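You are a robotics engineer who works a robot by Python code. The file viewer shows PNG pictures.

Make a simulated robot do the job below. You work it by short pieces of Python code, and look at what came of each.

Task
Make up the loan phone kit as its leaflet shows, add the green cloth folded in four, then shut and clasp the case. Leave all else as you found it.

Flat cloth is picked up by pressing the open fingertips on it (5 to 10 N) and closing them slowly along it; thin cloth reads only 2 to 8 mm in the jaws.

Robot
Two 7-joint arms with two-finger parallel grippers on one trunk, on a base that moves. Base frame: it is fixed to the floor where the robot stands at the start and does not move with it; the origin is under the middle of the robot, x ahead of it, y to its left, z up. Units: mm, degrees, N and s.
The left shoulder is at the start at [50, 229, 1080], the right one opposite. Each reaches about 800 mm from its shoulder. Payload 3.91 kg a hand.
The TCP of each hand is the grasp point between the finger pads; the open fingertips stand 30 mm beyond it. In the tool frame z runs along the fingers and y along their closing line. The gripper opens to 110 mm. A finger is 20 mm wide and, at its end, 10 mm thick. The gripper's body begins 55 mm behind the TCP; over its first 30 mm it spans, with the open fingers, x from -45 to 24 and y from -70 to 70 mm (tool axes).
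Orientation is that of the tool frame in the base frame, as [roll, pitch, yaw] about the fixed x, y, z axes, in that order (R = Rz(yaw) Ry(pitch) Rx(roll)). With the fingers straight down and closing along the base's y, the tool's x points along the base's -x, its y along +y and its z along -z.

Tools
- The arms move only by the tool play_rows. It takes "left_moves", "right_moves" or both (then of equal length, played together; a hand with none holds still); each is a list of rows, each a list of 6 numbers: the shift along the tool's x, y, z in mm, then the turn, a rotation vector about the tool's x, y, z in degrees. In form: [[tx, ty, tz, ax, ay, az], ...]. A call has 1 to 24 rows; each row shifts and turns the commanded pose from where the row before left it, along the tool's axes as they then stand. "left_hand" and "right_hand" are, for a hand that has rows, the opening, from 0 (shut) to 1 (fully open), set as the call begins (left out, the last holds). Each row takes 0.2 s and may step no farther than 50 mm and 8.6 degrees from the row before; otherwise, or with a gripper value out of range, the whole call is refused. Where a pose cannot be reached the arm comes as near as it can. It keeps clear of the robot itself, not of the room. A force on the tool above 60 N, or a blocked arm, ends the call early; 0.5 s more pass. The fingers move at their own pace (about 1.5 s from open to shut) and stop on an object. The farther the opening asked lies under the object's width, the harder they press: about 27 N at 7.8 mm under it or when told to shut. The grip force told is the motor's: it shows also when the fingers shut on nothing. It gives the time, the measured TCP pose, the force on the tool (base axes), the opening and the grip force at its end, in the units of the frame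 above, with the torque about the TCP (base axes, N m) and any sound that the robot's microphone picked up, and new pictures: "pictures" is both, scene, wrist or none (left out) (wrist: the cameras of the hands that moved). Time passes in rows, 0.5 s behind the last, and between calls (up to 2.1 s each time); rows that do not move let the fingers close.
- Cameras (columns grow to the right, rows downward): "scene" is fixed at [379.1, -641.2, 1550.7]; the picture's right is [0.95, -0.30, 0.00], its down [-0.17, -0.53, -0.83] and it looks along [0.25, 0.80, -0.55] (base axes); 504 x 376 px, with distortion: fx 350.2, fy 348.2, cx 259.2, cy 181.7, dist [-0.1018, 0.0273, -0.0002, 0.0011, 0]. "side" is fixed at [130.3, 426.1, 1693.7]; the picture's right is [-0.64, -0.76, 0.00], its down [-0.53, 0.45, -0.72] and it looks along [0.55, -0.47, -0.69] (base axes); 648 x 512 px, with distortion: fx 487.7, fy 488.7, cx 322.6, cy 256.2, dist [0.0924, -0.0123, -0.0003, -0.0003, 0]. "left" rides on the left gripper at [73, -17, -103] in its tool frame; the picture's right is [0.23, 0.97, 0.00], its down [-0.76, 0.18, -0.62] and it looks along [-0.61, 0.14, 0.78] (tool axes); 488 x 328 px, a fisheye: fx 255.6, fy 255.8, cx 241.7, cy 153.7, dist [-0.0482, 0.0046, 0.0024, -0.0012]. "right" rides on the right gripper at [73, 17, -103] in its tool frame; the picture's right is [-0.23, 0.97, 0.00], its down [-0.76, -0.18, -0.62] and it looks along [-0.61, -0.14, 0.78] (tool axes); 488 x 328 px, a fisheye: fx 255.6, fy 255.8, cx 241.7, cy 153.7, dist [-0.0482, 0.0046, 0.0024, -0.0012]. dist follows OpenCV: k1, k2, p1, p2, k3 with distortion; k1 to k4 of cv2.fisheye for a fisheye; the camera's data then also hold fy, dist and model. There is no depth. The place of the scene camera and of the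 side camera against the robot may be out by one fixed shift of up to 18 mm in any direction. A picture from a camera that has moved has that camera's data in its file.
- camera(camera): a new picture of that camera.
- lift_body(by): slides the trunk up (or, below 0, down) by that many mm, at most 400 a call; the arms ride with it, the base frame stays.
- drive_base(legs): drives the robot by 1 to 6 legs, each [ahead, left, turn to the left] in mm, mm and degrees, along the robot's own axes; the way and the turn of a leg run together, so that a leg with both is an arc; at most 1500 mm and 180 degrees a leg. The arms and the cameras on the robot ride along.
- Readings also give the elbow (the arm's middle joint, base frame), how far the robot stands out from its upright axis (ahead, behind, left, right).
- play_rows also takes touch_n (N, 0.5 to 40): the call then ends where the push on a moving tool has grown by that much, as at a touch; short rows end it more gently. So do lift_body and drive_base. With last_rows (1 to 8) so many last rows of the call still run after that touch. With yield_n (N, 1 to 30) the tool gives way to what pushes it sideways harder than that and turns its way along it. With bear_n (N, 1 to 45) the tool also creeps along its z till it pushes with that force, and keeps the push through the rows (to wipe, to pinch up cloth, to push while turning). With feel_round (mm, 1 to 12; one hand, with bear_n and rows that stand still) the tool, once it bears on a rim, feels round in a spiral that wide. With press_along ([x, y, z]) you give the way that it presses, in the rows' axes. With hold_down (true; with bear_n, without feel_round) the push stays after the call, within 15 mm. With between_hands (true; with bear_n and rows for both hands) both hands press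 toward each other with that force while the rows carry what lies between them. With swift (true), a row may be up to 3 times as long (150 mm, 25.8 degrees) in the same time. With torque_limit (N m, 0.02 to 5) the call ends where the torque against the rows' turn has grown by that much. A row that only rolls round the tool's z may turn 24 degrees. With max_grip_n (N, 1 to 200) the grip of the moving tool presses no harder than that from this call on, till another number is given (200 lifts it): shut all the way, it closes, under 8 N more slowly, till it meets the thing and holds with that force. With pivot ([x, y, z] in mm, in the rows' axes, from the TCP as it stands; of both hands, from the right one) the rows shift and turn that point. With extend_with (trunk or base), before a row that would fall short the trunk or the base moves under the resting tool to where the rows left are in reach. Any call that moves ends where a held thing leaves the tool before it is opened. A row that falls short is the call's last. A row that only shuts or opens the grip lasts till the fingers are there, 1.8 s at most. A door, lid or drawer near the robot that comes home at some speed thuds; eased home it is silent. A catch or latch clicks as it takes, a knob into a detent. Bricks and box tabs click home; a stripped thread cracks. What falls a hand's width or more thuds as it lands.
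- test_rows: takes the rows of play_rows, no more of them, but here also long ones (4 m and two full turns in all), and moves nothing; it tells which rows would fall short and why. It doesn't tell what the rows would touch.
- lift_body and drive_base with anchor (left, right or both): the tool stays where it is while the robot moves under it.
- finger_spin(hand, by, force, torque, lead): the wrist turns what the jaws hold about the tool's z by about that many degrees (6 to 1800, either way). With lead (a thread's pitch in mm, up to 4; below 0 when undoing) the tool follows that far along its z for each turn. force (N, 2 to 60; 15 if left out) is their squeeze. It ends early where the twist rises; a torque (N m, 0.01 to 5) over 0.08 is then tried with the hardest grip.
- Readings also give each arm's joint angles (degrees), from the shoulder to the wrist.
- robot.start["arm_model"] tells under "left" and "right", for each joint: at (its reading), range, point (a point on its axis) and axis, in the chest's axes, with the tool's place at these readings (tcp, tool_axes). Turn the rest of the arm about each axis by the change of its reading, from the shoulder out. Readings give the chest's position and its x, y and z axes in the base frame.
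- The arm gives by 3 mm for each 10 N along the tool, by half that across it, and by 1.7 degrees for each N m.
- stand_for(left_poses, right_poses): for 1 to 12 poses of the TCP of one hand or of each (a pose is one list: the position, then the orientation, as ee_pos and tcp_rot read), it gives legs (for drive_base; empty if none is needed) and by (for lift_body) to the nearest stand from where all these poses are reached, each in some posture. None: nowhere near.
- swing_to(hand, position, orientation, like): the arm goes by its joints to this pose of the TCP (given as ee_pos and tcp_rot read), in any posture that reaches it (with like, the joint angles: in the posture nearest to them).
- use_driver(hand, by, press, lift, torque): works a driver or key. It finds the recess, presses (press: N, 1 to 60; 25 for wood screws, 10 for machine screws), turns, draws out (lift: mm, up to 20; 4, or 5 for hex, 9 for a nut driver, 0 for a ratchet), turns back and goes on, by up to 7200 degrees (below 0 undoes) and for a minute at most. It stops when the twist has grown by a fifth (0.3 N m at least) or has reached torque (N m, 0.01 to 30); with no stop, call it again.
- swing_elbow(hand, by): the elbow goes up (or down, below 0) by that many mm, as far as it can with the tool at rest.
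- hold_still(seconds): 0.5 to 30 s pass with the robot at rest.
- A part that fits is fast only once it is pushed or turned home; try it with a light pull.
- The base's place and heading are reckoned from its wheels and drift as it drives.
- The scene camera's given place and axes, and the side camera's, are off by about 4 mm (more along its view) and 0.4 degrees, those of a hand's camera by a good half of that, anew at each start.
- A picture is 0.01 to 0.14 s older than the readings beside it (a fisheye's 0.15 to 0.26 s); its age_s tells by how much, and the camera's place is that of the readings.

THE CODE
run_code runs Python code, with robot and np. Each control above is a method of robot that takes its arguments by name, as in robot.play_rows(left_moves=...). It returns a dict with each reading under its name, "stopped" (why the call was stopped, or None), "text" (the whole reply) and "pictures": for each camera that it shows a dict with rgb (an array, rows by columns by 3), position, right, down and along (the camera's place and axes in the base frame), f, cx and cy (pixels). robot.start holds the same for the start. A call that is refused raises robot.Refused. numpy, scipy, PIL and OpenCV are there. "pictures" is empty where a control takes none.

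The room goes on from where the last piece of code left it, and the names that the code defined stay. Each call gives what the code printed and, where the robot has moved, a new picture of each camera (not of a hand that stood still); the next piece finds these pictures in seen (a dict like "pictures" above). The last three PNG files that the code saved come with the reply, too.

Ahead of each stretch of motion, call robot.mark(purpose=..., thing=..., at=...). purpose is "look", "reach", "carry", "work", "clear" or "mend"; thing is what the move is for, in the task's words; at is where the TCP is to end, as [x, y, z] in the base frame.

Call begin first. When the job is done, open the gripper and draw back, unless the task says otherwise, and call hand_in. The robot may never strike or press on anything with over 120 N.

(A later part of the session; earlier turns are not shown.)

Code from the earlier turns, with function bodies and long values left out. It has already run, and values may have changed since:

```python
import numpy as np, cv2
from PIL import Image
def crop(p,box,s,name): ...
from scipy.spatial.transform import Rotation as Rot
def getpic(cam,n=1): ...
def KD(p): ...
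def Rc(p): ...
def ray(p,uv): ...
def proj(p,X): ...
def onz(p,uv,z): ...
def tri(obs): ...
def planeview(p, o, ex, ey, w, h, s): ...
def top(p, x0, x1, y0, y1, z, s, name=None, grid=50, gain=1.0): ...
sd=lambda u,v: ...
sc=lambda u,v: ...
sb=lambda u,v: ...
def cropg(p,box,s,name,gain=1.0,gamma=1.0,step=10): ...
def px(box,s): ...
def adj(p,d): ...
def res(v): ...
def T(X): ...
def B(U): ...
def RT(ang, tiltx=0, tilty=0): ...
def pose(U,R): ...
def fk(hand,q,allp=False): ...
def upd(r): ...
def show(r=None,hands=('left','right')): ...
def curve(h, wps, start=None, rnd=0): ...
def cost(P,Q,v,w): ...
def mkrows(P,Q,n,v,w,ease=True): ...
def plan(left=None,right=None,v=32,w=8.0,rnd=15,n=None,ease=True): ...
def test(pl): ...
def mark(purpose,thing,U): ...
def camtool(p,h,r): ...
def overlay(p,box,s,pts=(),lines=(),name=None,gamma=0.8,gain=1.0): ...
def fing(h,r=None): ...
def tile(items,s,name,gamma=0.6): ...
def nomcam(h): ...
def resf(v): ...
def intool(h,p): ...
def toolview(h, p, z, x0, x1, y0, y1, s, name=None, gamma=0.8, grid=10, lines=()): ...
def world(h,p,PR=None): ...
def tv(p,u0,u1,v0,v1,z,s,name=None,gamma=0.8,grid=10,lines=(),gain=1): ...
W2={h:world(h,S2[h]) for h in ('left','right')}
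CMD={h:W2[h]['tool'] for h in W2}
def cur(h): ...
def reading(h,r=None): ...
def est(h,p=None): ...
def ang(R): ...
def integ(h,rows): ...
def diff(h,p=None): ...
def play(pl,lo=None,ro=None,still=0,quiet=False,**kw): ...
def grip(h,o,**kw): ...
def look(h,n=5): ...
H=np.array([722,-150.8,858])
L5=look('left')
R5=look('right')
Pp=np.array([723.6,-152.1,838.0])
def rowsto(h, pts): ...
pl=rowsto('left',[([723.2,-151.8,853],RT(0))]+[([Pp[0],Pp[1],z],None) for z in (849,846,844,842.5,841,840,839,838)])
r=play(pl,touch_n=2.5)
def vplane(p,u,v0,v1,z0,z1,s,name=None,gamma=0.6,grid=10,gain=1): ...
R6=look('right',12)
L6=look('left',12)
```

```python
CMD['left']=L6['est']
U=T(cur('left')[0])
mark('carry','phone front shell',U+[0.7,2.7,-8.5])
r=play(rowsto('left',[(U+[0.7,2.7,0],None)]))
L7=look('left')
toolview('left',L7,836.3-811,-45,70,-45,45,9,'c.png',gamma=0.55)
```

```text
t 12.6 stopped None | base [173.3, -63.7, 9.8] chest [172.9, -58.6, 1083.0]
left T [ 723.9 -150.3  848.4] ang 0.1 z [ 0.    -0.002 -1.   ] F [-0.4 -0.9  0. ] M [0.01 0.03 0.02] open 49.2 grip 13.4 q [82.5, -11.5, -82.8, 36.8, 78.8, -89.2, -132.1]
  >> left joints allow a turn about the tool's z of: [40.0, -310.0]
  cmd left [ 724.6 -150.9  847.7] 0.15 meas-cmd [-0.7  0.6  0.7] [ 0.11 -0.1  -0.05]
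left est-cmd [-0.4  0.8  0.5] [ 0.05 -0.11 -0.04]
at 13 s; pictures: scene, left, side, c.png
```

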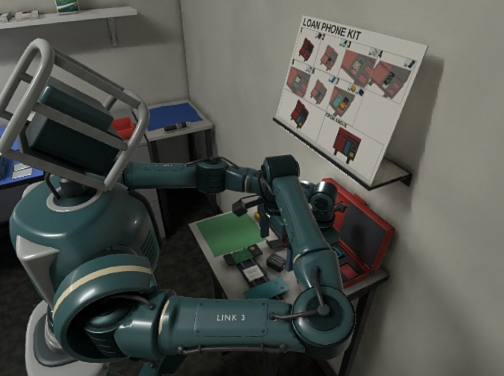

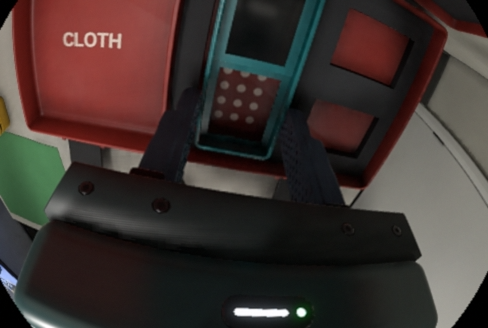

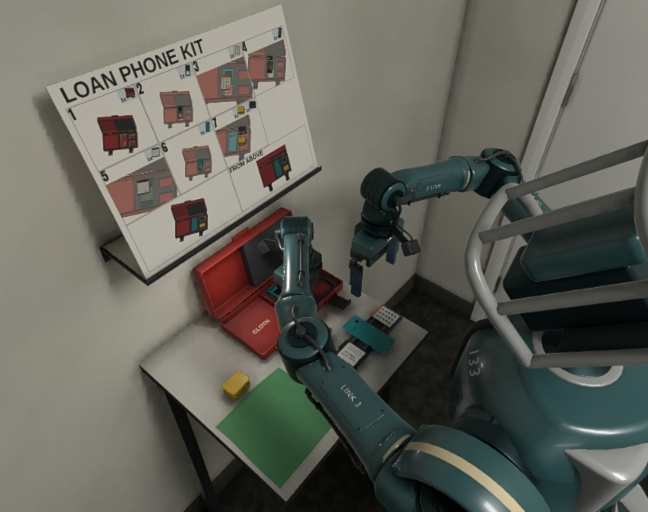

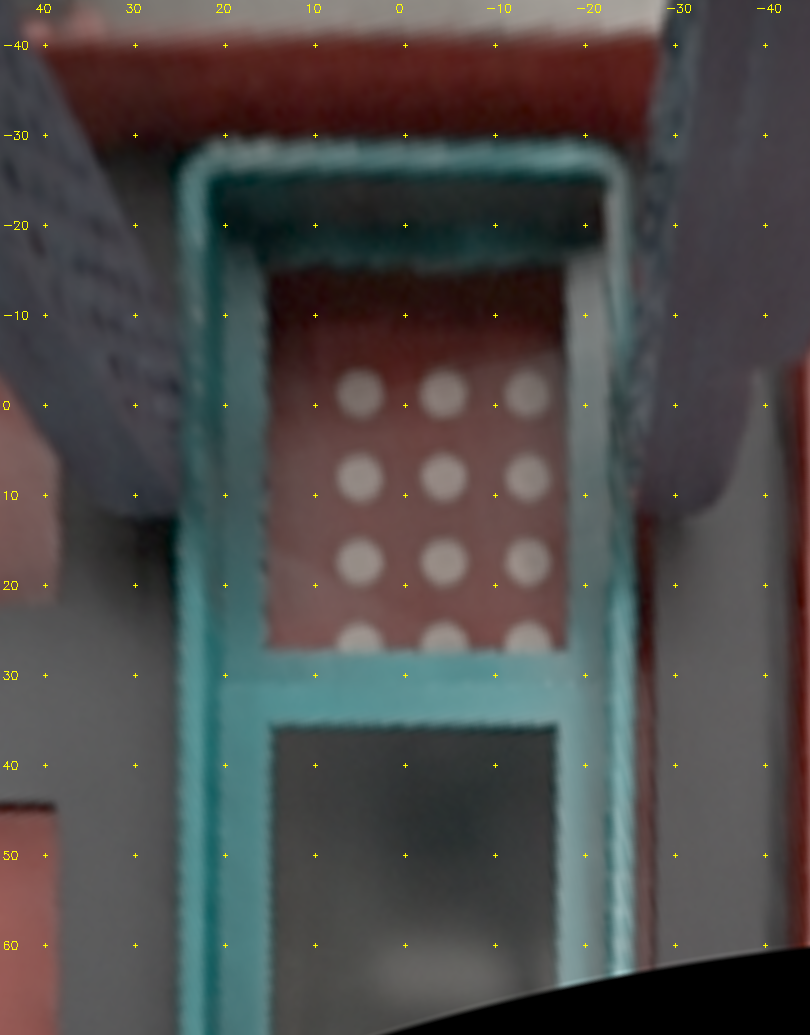

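```python
L8=look('left'); print(L8['raw']['age_s'],L7['raw']['age_s'],L6['raw']['age_s'],L8['raw']['position'],L7['raw']['position'],L6['raw']['position'])
toolview('left',L8,836.3-811,-45,70,-45,45,9,'c.png',gamma=0.55)
R8=look('right',8)
vplane(R8,712.5,-210,-80,790,900,8,'a.png',gamma=0.5)
```

```text
left est-cmd [-0.4  0.8  0.5] [ 0.05 -0.11 -0.04]
0.221 0.221 0.199 [808.3   5.3 950.9] [808.3   5.3 950.9] [808.4   2.6 950.6]
right est-cmd [ 0.5 -0.1  0.2] [-0.   -0.01  0.  ]
at 13 s; pictures: c.png, a.png
```

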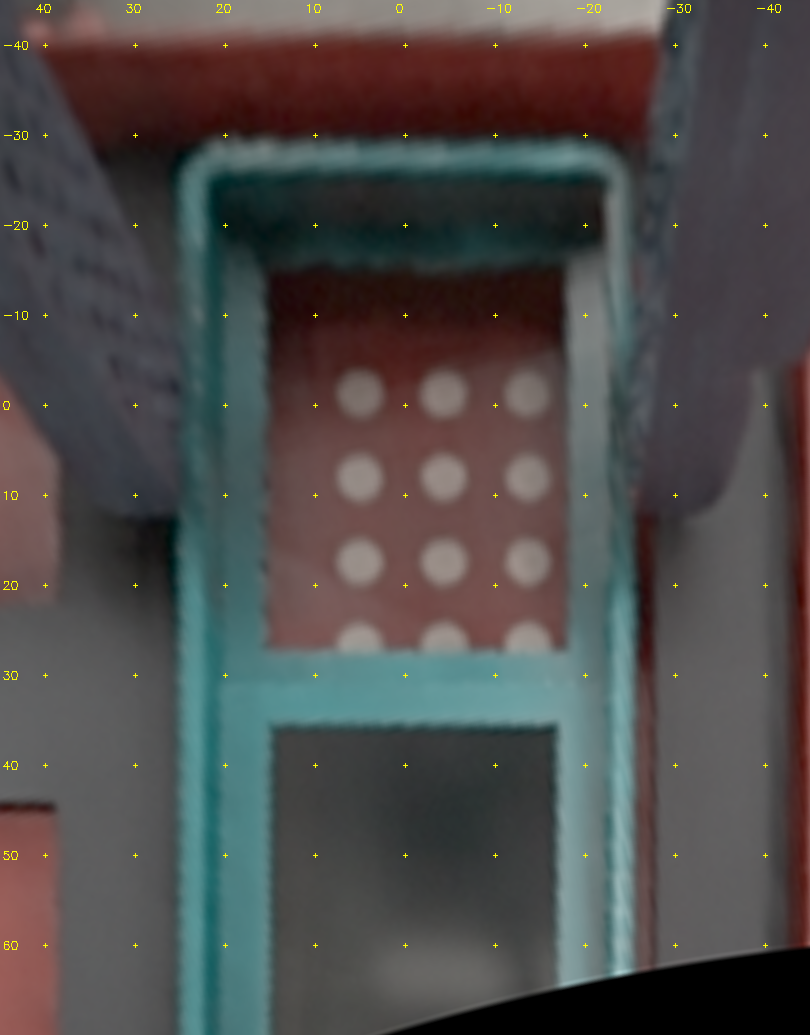

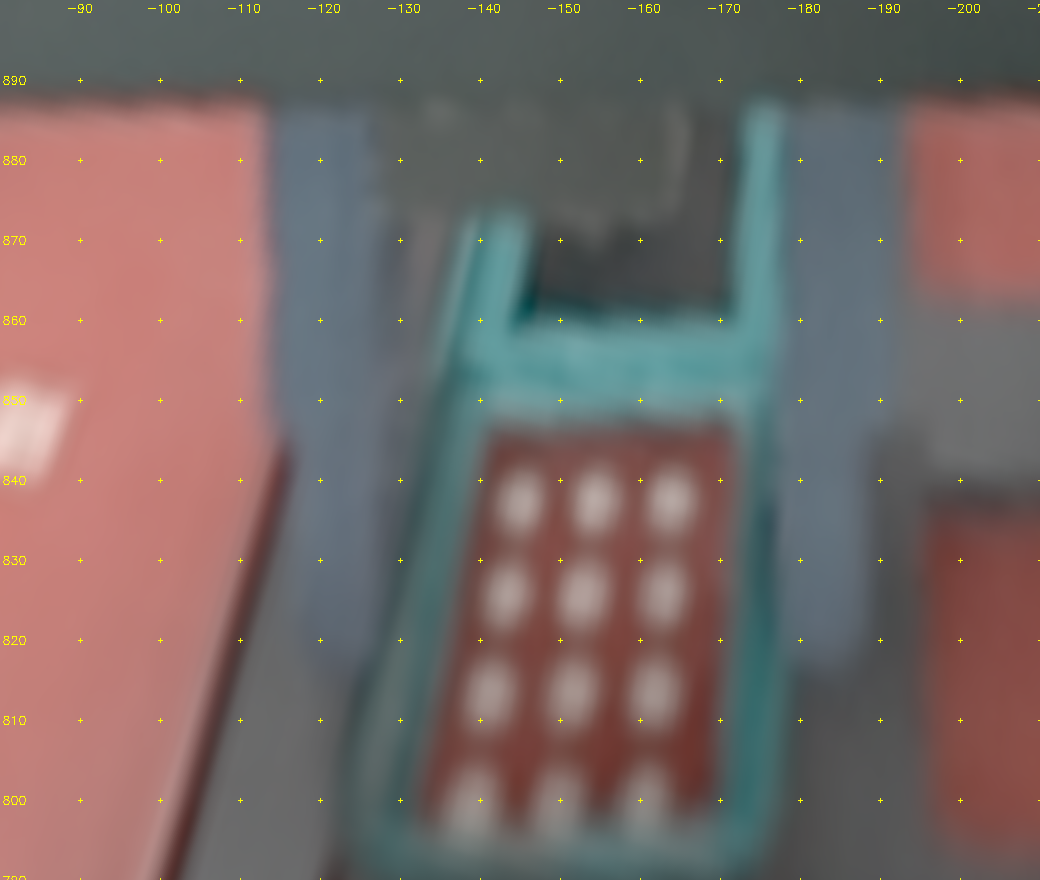

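```python
r=upd(robot.hold_still(seconds=0.5)); show(r,['left'])
L8=look('left'); print(L8['raw']['age_s'],L8['raw']['position'])
toolview('left',L8,836.3-811,-45,70,-45,45,9,'c.png',gamma=0.55)
```

```text
t 13.1 stopped None | base [173.3, -63.7, 9.8] chest [172.9, -58.8, 1083.0]
left T [ 723.9 -150.4  848.4] ang 0.2 z [-0.002 -0.002 -1.   ] F [-0.2 -0.9 -0.3] M [ 0.01  0.03 -0.01] open 49.2 grip 13.0 q [82.5, -11.5, -82.8, 36.8, 78.8, -89.2, -132.1]
left est-cmd [-0.4  0.7  0.4] [ 0.05 -0.05  0.02]
0.196 [808.4   5.3 950.8]
at 13 s; pictures: scene, side, c.png
```

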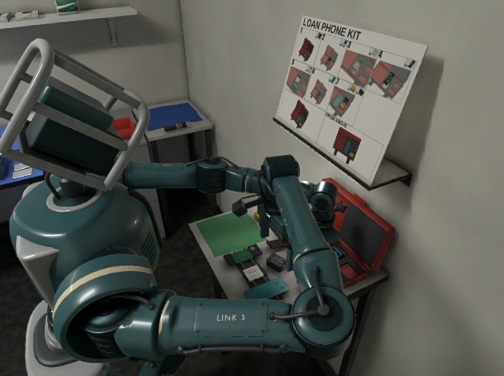

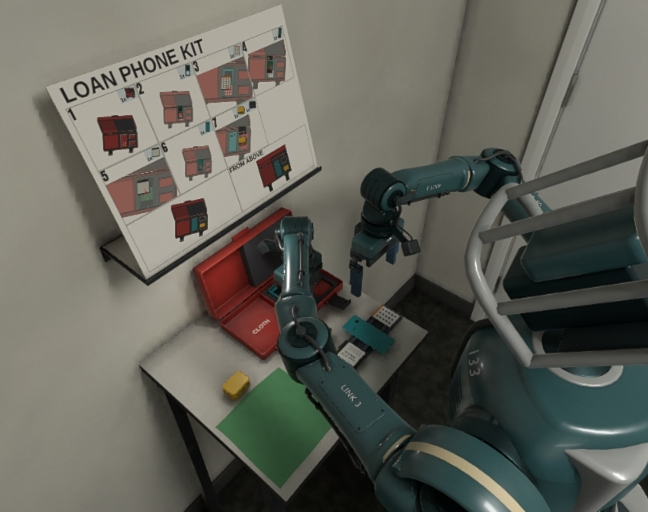

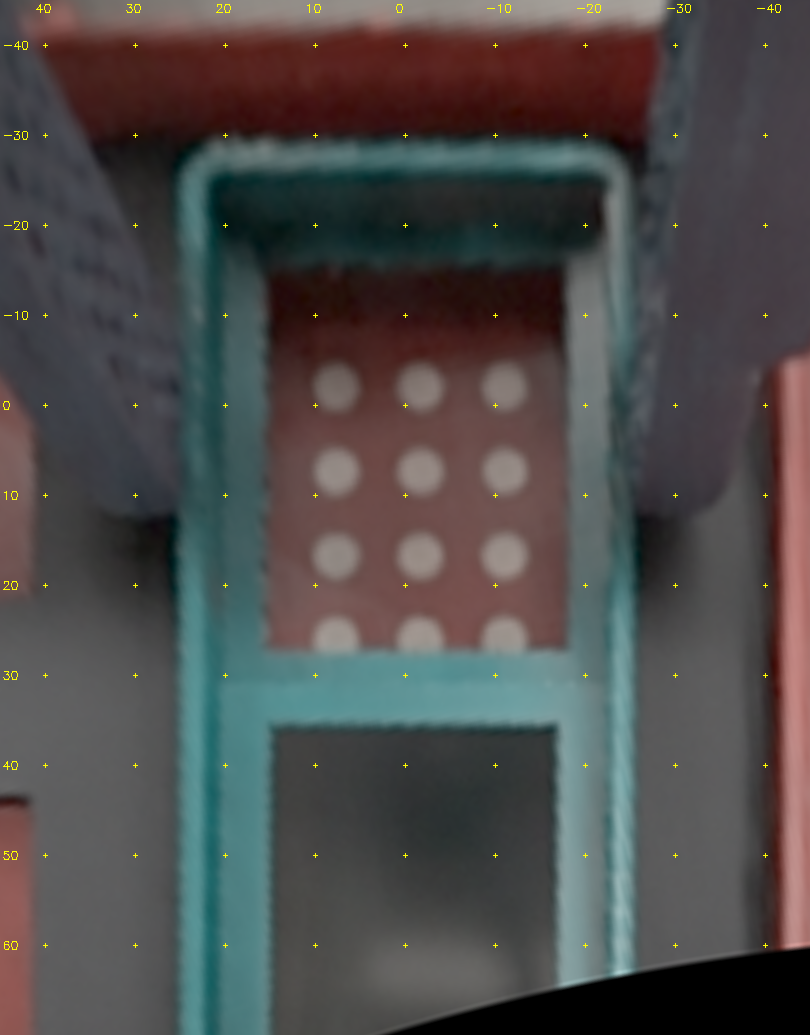

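```python
U=T(cur('left')[0])+[0.1,-0.2,0]
pl=rowsto('left',[([U[0],U[1],z],None) for z in (846,844.5,843,841.5,840.3,839.3,838.3)])
r=play(pl,touch_n=3,still=2)
L9=look('left')
toolview('left',L9,836.3-811,-45,70,-45,45,9,'c.png',gamma=0.55)
R9=look('right'); tv(R9,670,830,-275,-90,809.5,6,'b.png',gamma=0.6)
```

```text
t 15.2 stopped stopped in row 8 (left hand): the force on the tool changed by as much as was asked; the commanded pose now lies on the row's line, as far along as the tool got | base [173.3, -63.7, 9.8] chest [172.8, -58.8, 1083.0]
left T [ 724.5 -149.8  841.4] ang 0.1 z [ 0.    -0.002 -1.   ] F [-0.3  0.2  1. ] M [ 0.03  0.   -0.01] open 49.2 grip 13.0 q [81.9, -12.0, -82.8, 35.7, 78.4, -88.6, -132.7]
  >> left joints allow a turn about the tool's z of: [40.0, -310.0]
  >> stopped in row 8 (left hand): the force on the tool changed by as much as was asked; the commanded pose now lies on the row's line, as far along as the tool got
  cmd left [ 724.5 -149.8  841.4] 0.1 meas-cmd [0. 0. 0.] [0. 0. 0.]
left est-cmd [-0.6 -0.7 -0.2] [-0.07  0.02 -0.01]
right est-cmd [ 0.4 -0.2  0.1] [ 0.   -0.01  0.  ]
at 15 s; pictures: scene, left, side, c.png, b.png
```

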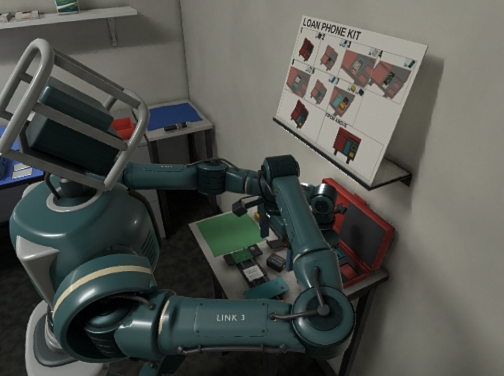

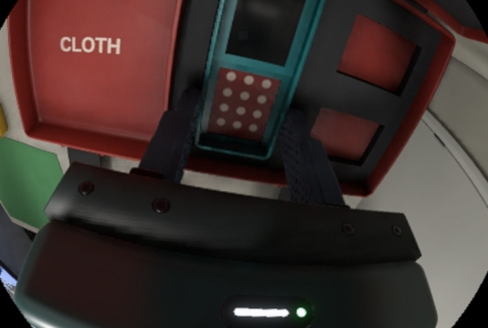

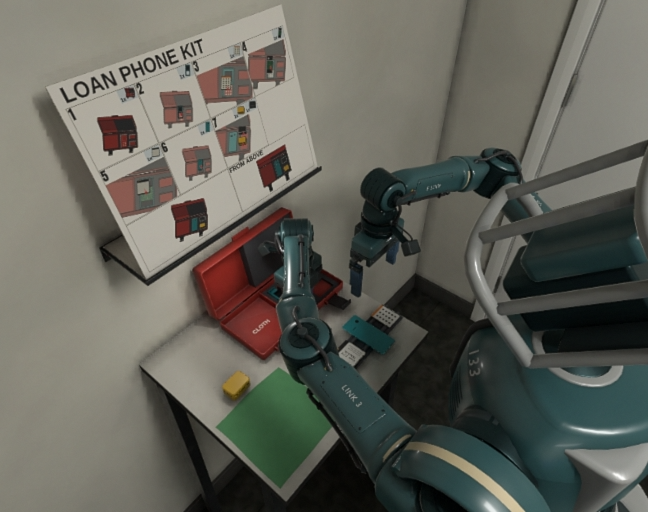

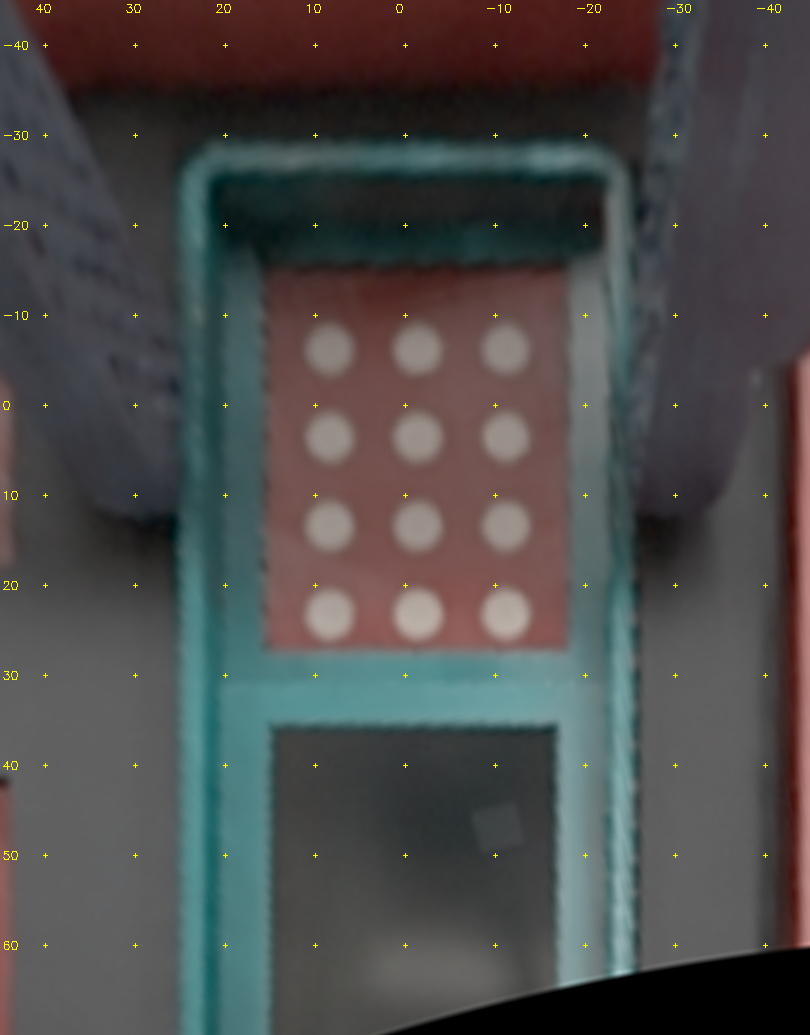

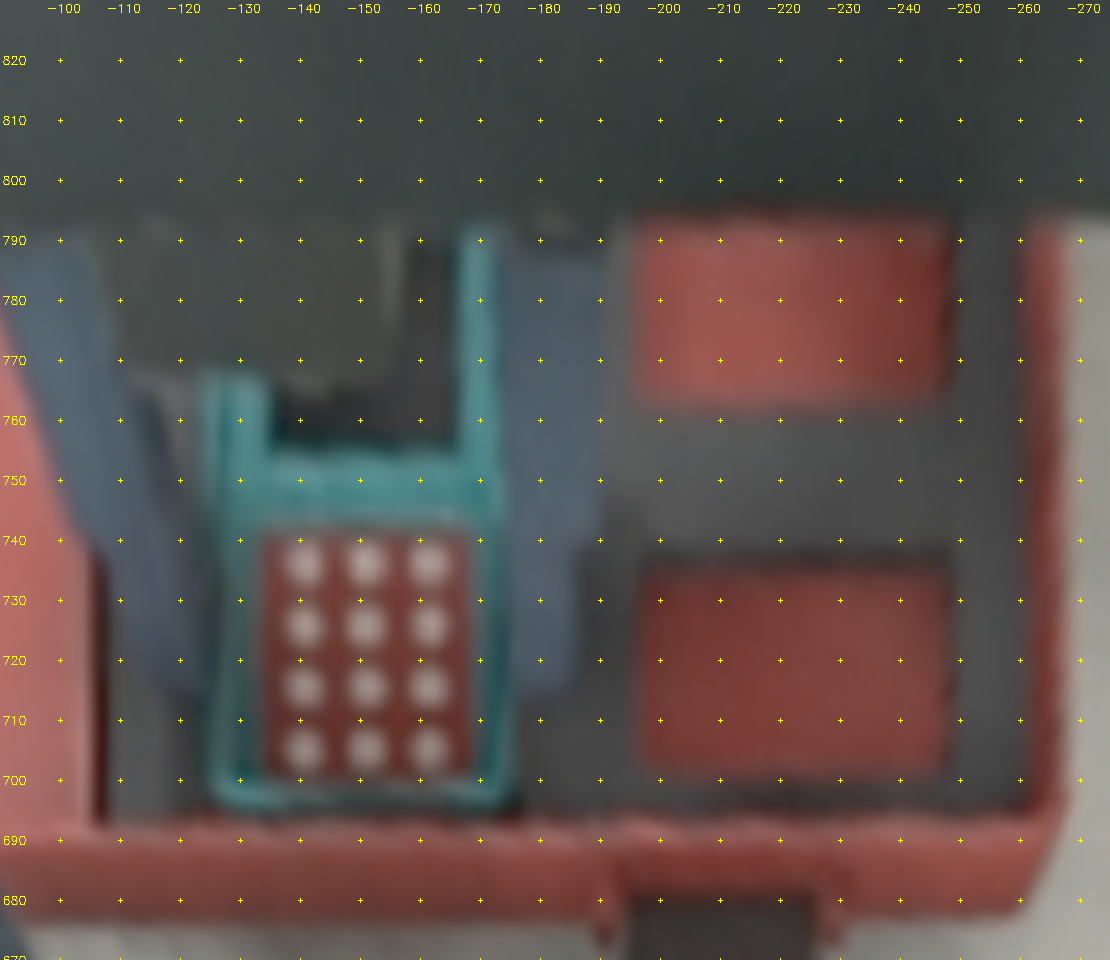

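```python
CMD['left']=L9['est']
U=T(cur('left')[0])
mark('clear','phone front shell',[U[0],U[1],868])
r=grip('left',54.5,quiet=True)
print(r['left_opening'])
pl=plan(left=[([U[0],U[1],870],None),([712,-60,880],RT(0,0,5)),([655,95,885],RT(0,0,20))],
        right=[([545,-215,975],None),([527,-247,876],RT(180))],v=34,rnd=14)
test(pl)
mark('reach','keypad',[527,-247,876])
r=play(pl,ro=54,still=2)
R10=look('right',8); L10=look('left',8)
tv(R10,500,620,-290,-150,816,8,'a.png',gamma=0.8)
cropg(R10,(120,20,400,210),5,'b.png',gamma=0.7)
```

```text
54.1
left_moves 10
right_moves 10
every row is in reach
t 18.2 stopped None | base [173.3, -63.7, 9.8] chest [173.5, -58.6, 1081.2]
left T [657.5  96.  886.2] ang -0.1 z [ 0.34  -0.004 -0.94 ] F [-0.1 -0.2  0.3] M [ 0.01 -0.02  0.  ] open 54.1 grip 0.1 q [80.0, 46.5, -81.0, 109.5, 66.6, -84.4, -117.6]
right T [ 527.6 -247.6  875.1] ang -180.0 z [ 0.002  0.    -1.   ] F [ 0.1 -0.5 -0.6] M [ 0.01 -0.   -0.02] open 54.6 grip 0.0 q [85.6, 47.8, -88.6, 123.6, -93.6, 90.1, -104.2]
  >> left joints allow a turn about the tool's z of: [60.0, -310.0]
  >> right joints allow a turn about the tool's z of: [270.0, -60.0]
  cmd left [655.  95. 885.] 0.0 meas-cmd [2.5 1.  1.2] [-0.19  0.1  -0.17]
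  cmd right [ 527. -247.  876.] 180.0 meas-cmd [ 0.6 -0.6 -0.9] [-0.  -0.1  0. ]
right est-cmd [ 0.  -0.9 -0.9] [ 0.   -0.09 -0.02]
left est-cmd [2.6 0.5 0.6] [-0.24  0.15 -0.08]
at 18 s; pictures: scene, right, left, side, a.png, b.png
```

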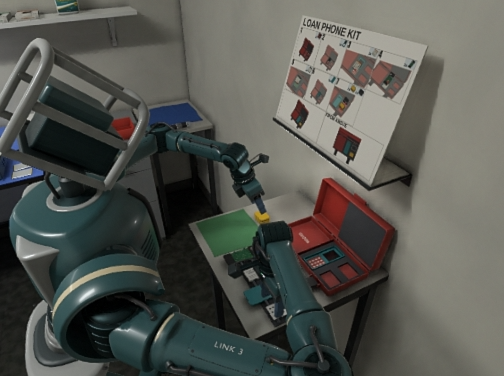

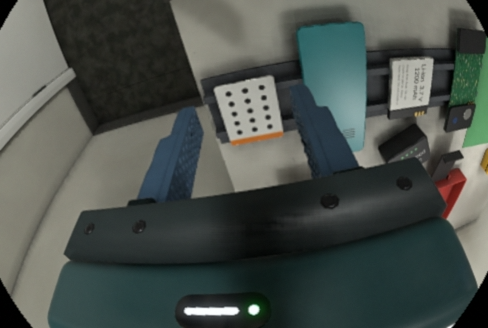

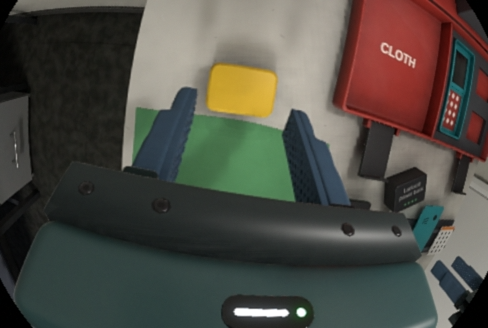

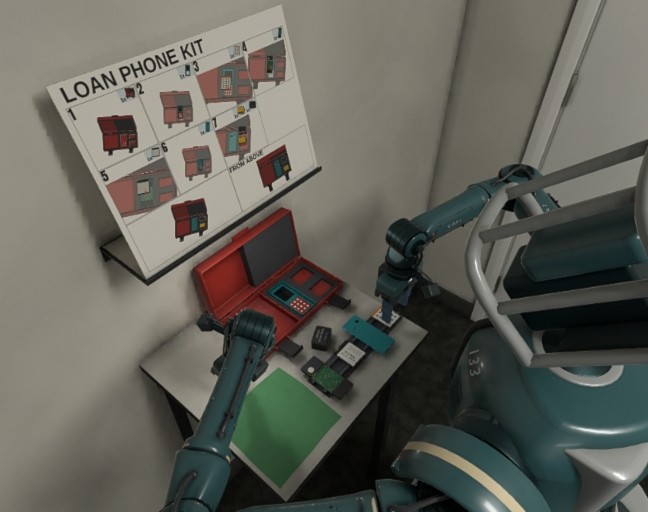

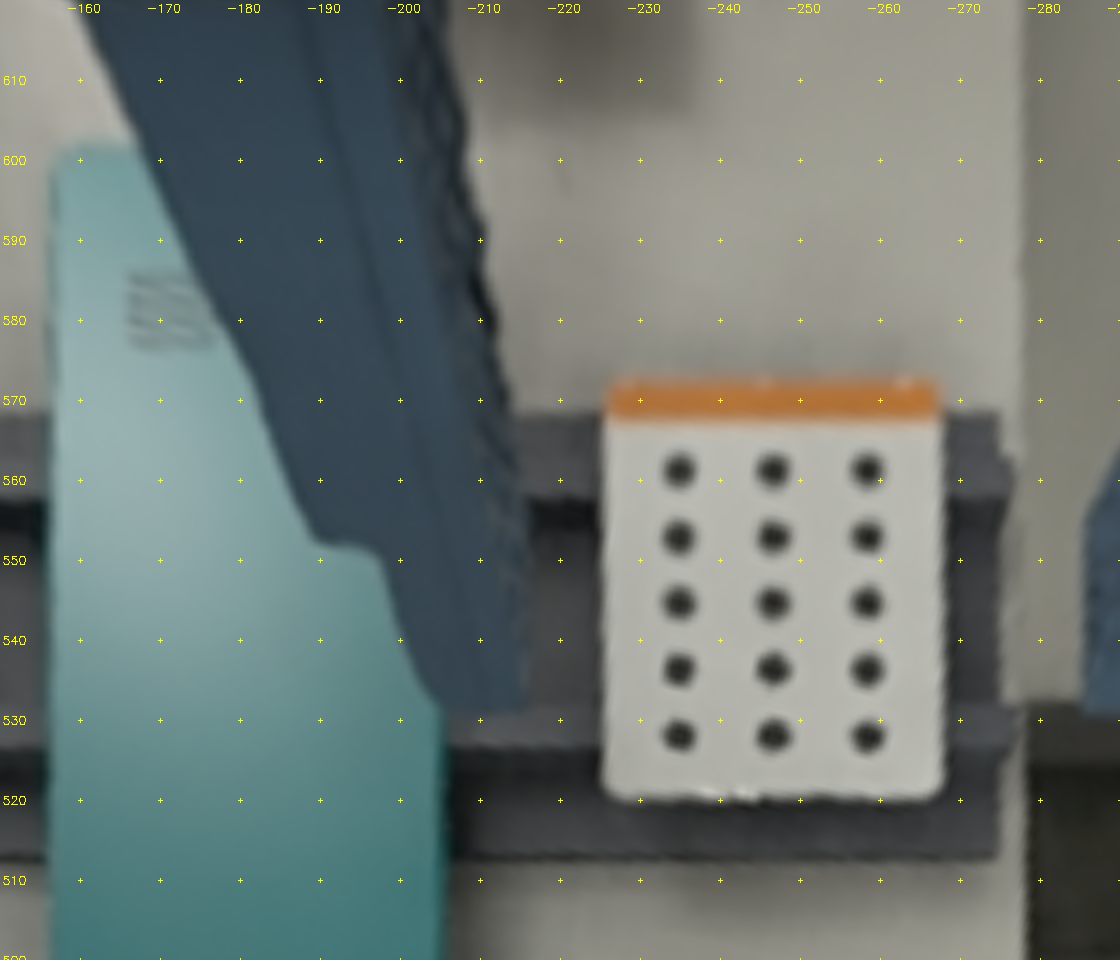

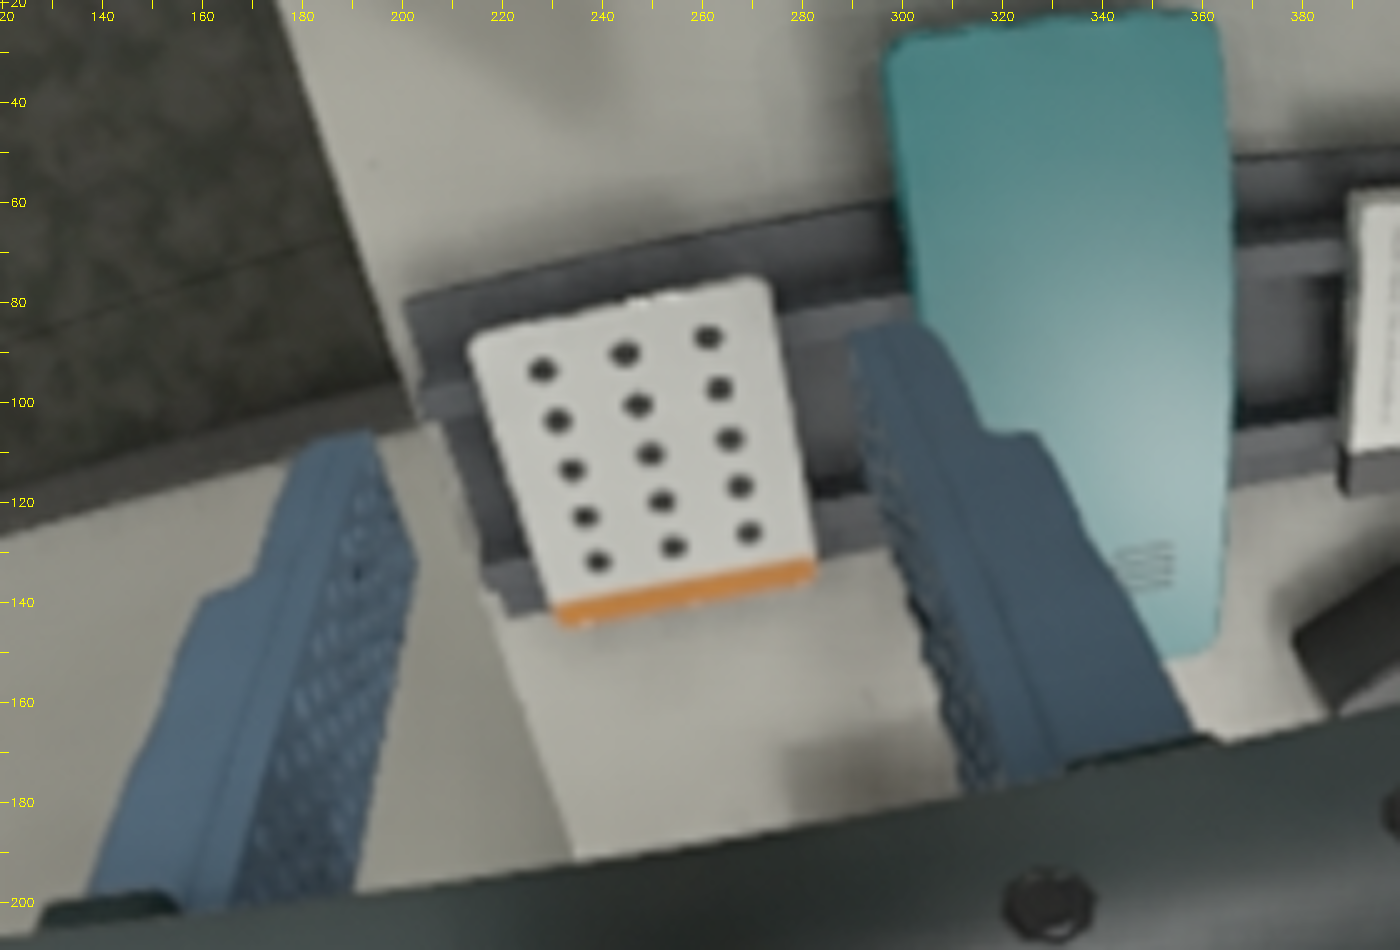

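```python
def blob(p,uv,rad=4,dark=True):
    g=np.asarray(p['rgb'],np.float32).mean(2); u,v=uv
    for _ in range(4):
        ui,vi=int(round(u)),int(round(v)); w=g[vi-rad:vi+rad+1,ui-rad:ui+rad+1]
        yy,xx=np.mgrid[vi-rad:vi+rad+1,ui-rad:ui+rad+1]
        w=(np.percentile(w,75)-w) if dark else (w-np.percentile(w,25)); w=np.clip(w-0.25*w.max(),0,None)*(np.hypot(xx-u,yy-v)<=rad+.3)
        u,v=(w*xx).sum()/w.sum(),(w*yy).sum()/w.sum()
    return np.array([u,v])
def dots(p,c,z,rad):
    return np.array([blob(p,proj(p,B([c[0]+8.3*i,c[1]+11.7*j,z]))[0],rad) for i in (-2,-1,0,1,2) for j in (-1,0,1)])
d10=dots(R10,(544.6,-246.6),816,4); d2=dots(W2['right'],(544,-246.6),816,3)
for z in (813,814,815,816,817,818):
    a=T(onz(R10,d10,z)); b=T(onz(W2['right'],d2,z))
    sc_=lambda x:np.sqrt(((x-x.mean(0))**2).sum(1).mean())
    print(z,a.mean(0).round(2),b.mean(0).round(2),round(sc_(a),3),round(sc_(b),3))
a=T(onz(R10,d10,816)).reshape(5,3,3); print('yaw',np.degrees(np.arctan2(*(a[4]-a[0]).mean(0)[[1,0]])),np.degrees(np.arctan2(-(a[:,2]-a[:,0]).mean(0)[0],(a[:,2]-a[:,0]).mean(0)[1])))
cropg(L10,(400,190,488,300),10,'a.png',gamma=0.7)
tv(W2['right'],490,620,-290,0,816,5,'b.png',gamma=0.7)
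tv(R10,490,620,-290,0,816,5,'c.png',gamma=0.7)
```

```text
813 [ 546.22 -246.92  813.  ] [ 545.09 -248.27  813.  ] 15.439 15.332
814 [ 545.68 -246.83  814.  ] [ 544.9  -248.06  814.  ] 15.346 15.279
815 [ 545.13 -246.74  815.  ] [ 544.71 -247.85  815.  ] 15.253 15.226
816 [ 544.59 -246.65  816.  ] [ 544.52 -247.64  816.  ] 15.16 15.172
817 [ 544.04 -246.56  817.  ] [ 544.32 -247.42  817.  ] 15.067 15.119
818 [ 543.49 -246.46  818.  ] [ 544.13 -247.21  818.  ] 14.974 15.066
yaw 0.05516888827599397 -0.009107974854255619
at 18 s; pictures: a.png, b.png, c.png
```

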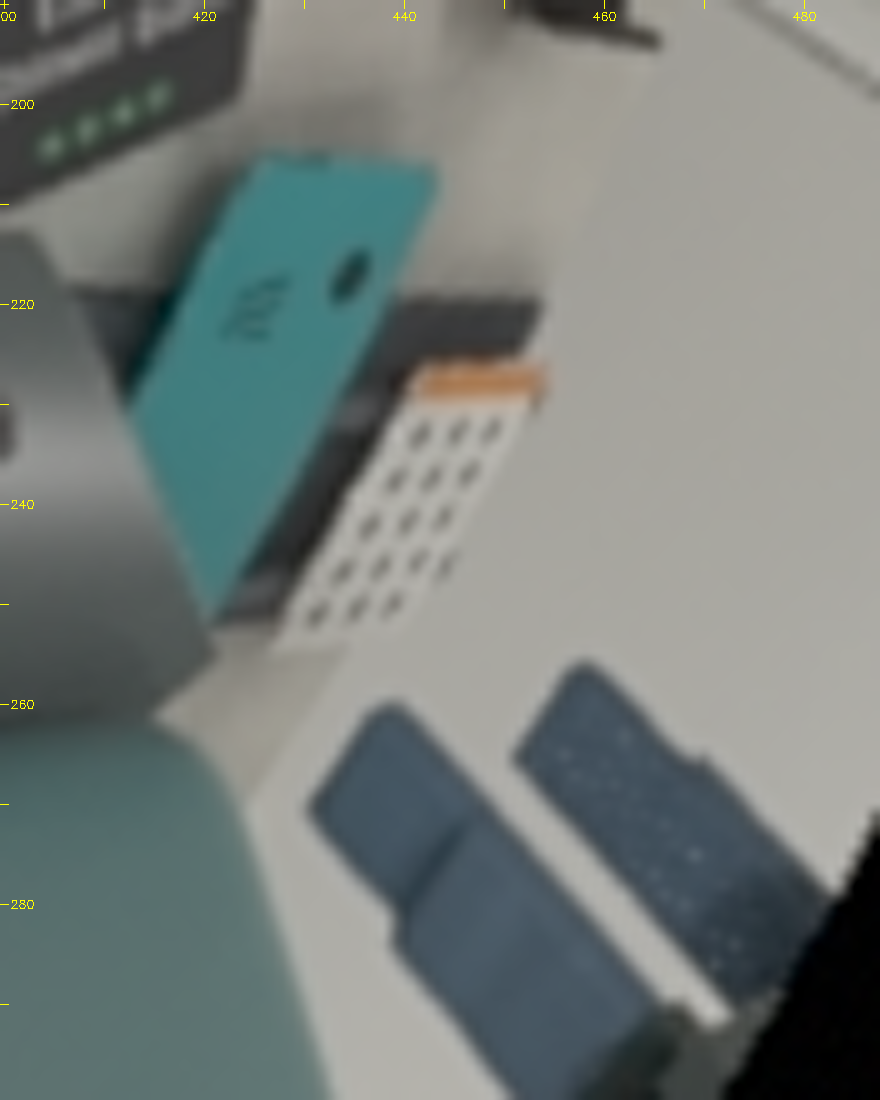

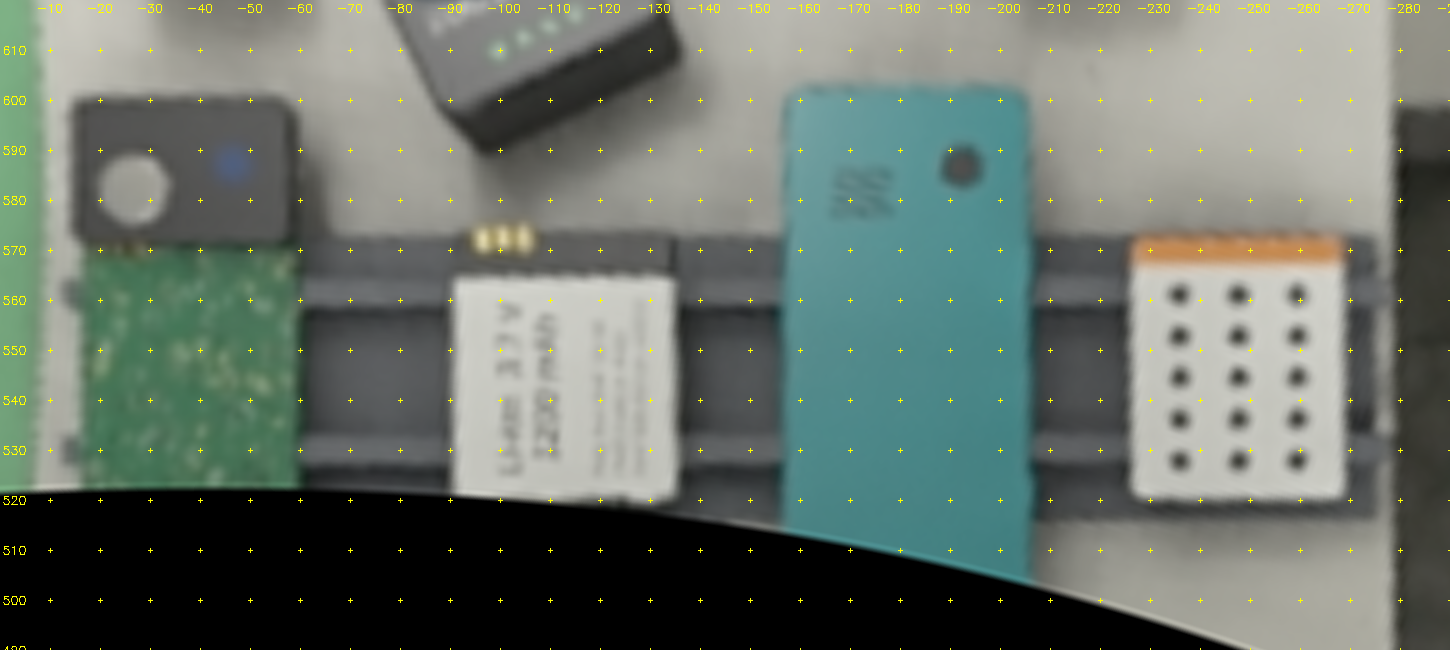

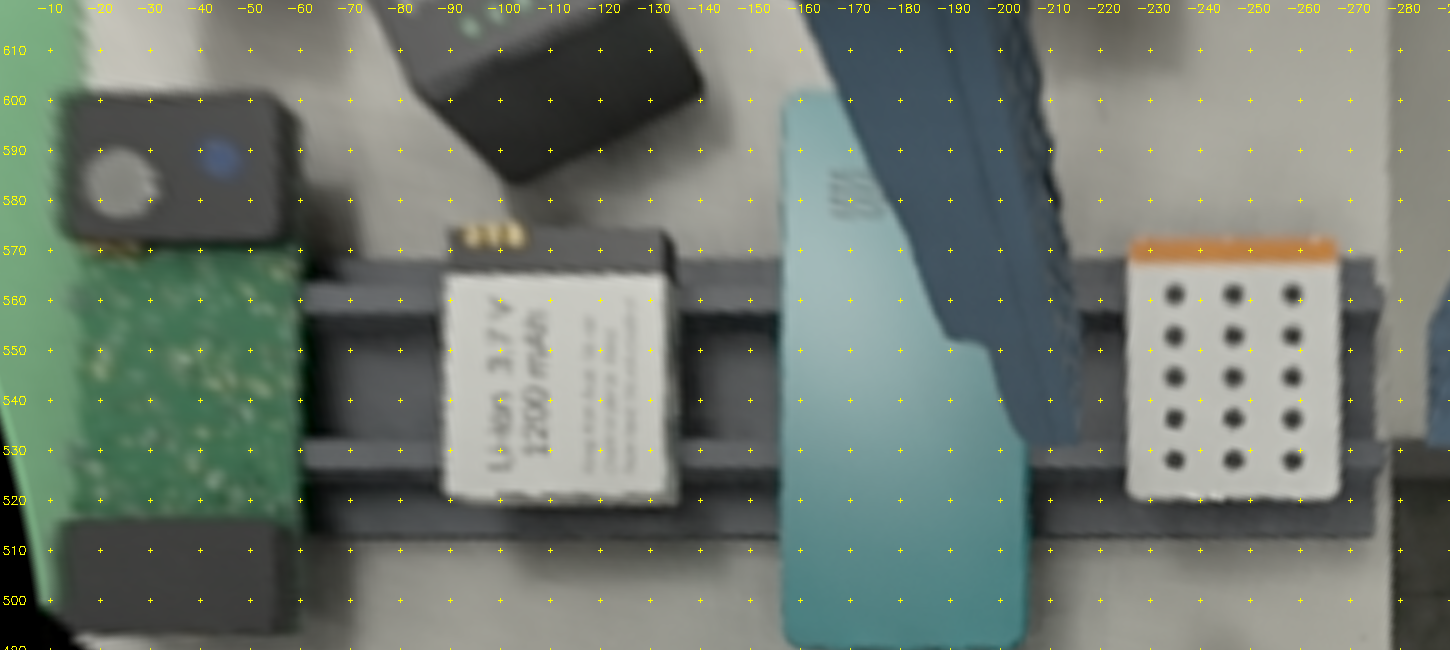

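```python
G=np.array([546.2,-246.65,843.0])
mark('reach','keypad',G)
r=play(plan(right=[([G[0],G[1],858],None),(G,None)],v=16,rnd=8),still=2)
R11=look('right',8)
toolview('right',R11,27,-40,45,-45,45,12,'a.png',gamma=0.7)
d11=dots(R11,(544.6,-246.6),816,5)
for z in (814,815,816,817,818):
    a=T(onz(R10,d10,z)); b=T(onz(R11,d11,z)); print(z,a.mean(0).round(2),b.mean(0).round(2),round(sc_(a),3),round(sc_(b),3))
```

```text
t 19.4 stopped None | base [173.3, -63.7, 9.8] chest [173.4, -58.6, 1081.2]
right T [ 545.5 -246.5  842.5] ang -180.0 z [-0.  0. -1.] F [-0.8  0.1  0.3] M [-0.02  0.01 -0.03] open 54.6 grip 0.1 q [82.1, 46.1, -90.7, 118.5, -97.9, 87.0, -107.4]
  >> right joints allow a turn about the tool's z of: [280.0, -60.0]
  cmd right [ 546.2 -246.7  843. ] 180.0 meas-cmd [-0.7  0.1 -0.5] [-0.  0.  0.]
right est-cmd [-0.4 -0.3 -0.8] [-0.07 -0.05 -0.04]
814 [ 545.68 -246.83  814.  ] [ 545.73 -247.63  814.  ] 15.346 15.532
815 [ 545.13 -246.74  815.  ] [ 545.2 -247.5  815. ] 15.253 15.414
816 [ 544.59 -246.65  816.  ] [ 544.66 -247.38  816.  ] 15.16 15.296
817 [ 544.04 -246.56  817.  ] [ 544.12 -247.26  817.  ] 15.067 15.178
818 [ 543.49 -246.46  818.  ] [ 543.58 -247.13  818.  ] 14.974 15.061
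at 19 s; pictures: scene, right, side, a.png
```

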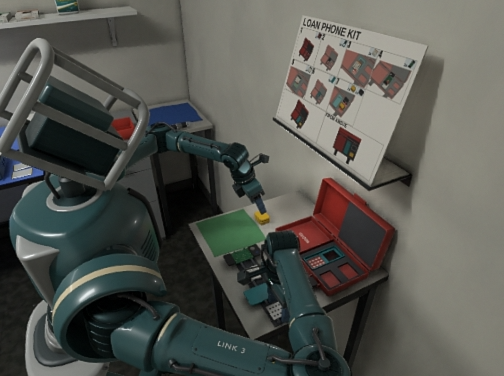

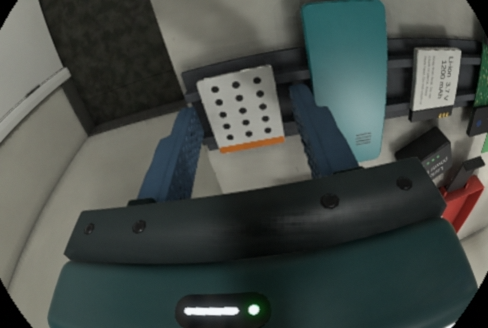

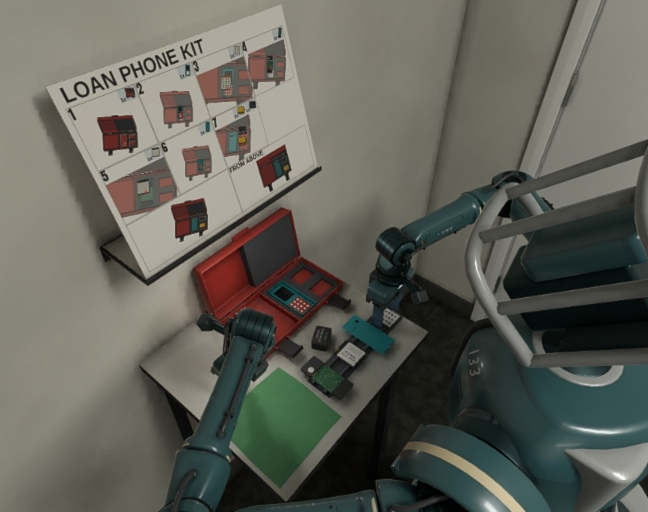

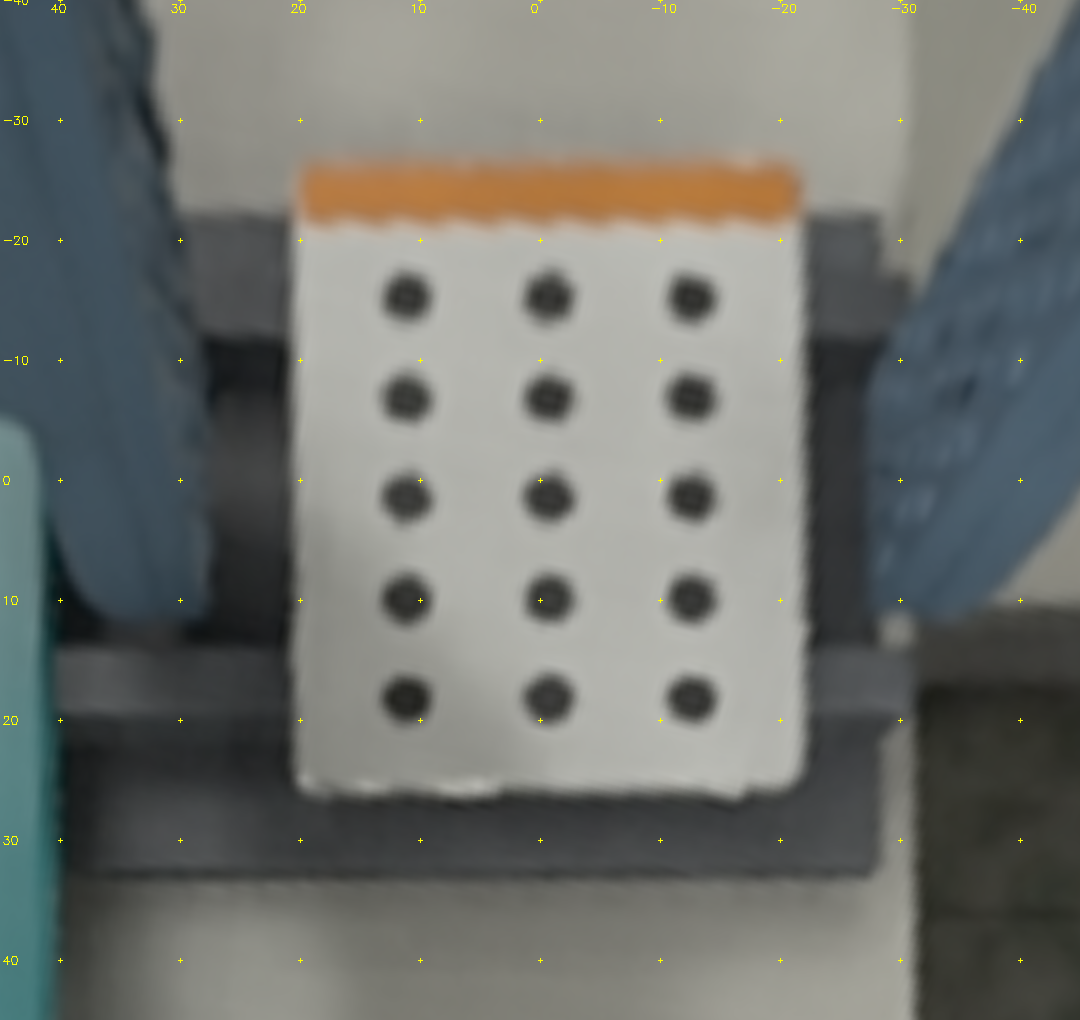

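```python
G=np.array([546.2,-247.35,844.1])
mark('reach','keypad',G)
r=play(rowsto('right',[(G,None)]),ro=0,max_grip_n=10,still=6)
R12=look('right',8)
toolview('right',R12,27.1,-40,45,-45,45,12,'a.png',gamma=0.7)
```

```text
t 21.3 stopped None | base [173.3, -63.7, 9.8] chest [173.5, -58.6, 1081.2]
right T [ 547.  -247.7  843.1] ang -180.0 z [ 0.002  0.    -1.   ] F [0.7 0.3 1. ] M [-0.01 -0.03 -0.01] open 41.6 grip 7.9 q [82.2, 46.4, -90.6, 118.6, -97.7, 87.1, -107.6]
  >> right joints allow a turn about the tool's z of: [280.0, -60.0]
  cmd right [ 546.2 -247.3  844.1] 180.0 meas-cmd [ 0.8 -0.4 -1. ] [-0.  -0.1  0. ]
right est-cmd [ 0.8 -0.5 -0.9] [ 0.01 -0.09 -0.02]
at 21 s; pictures: scene, right, side, a.png
```

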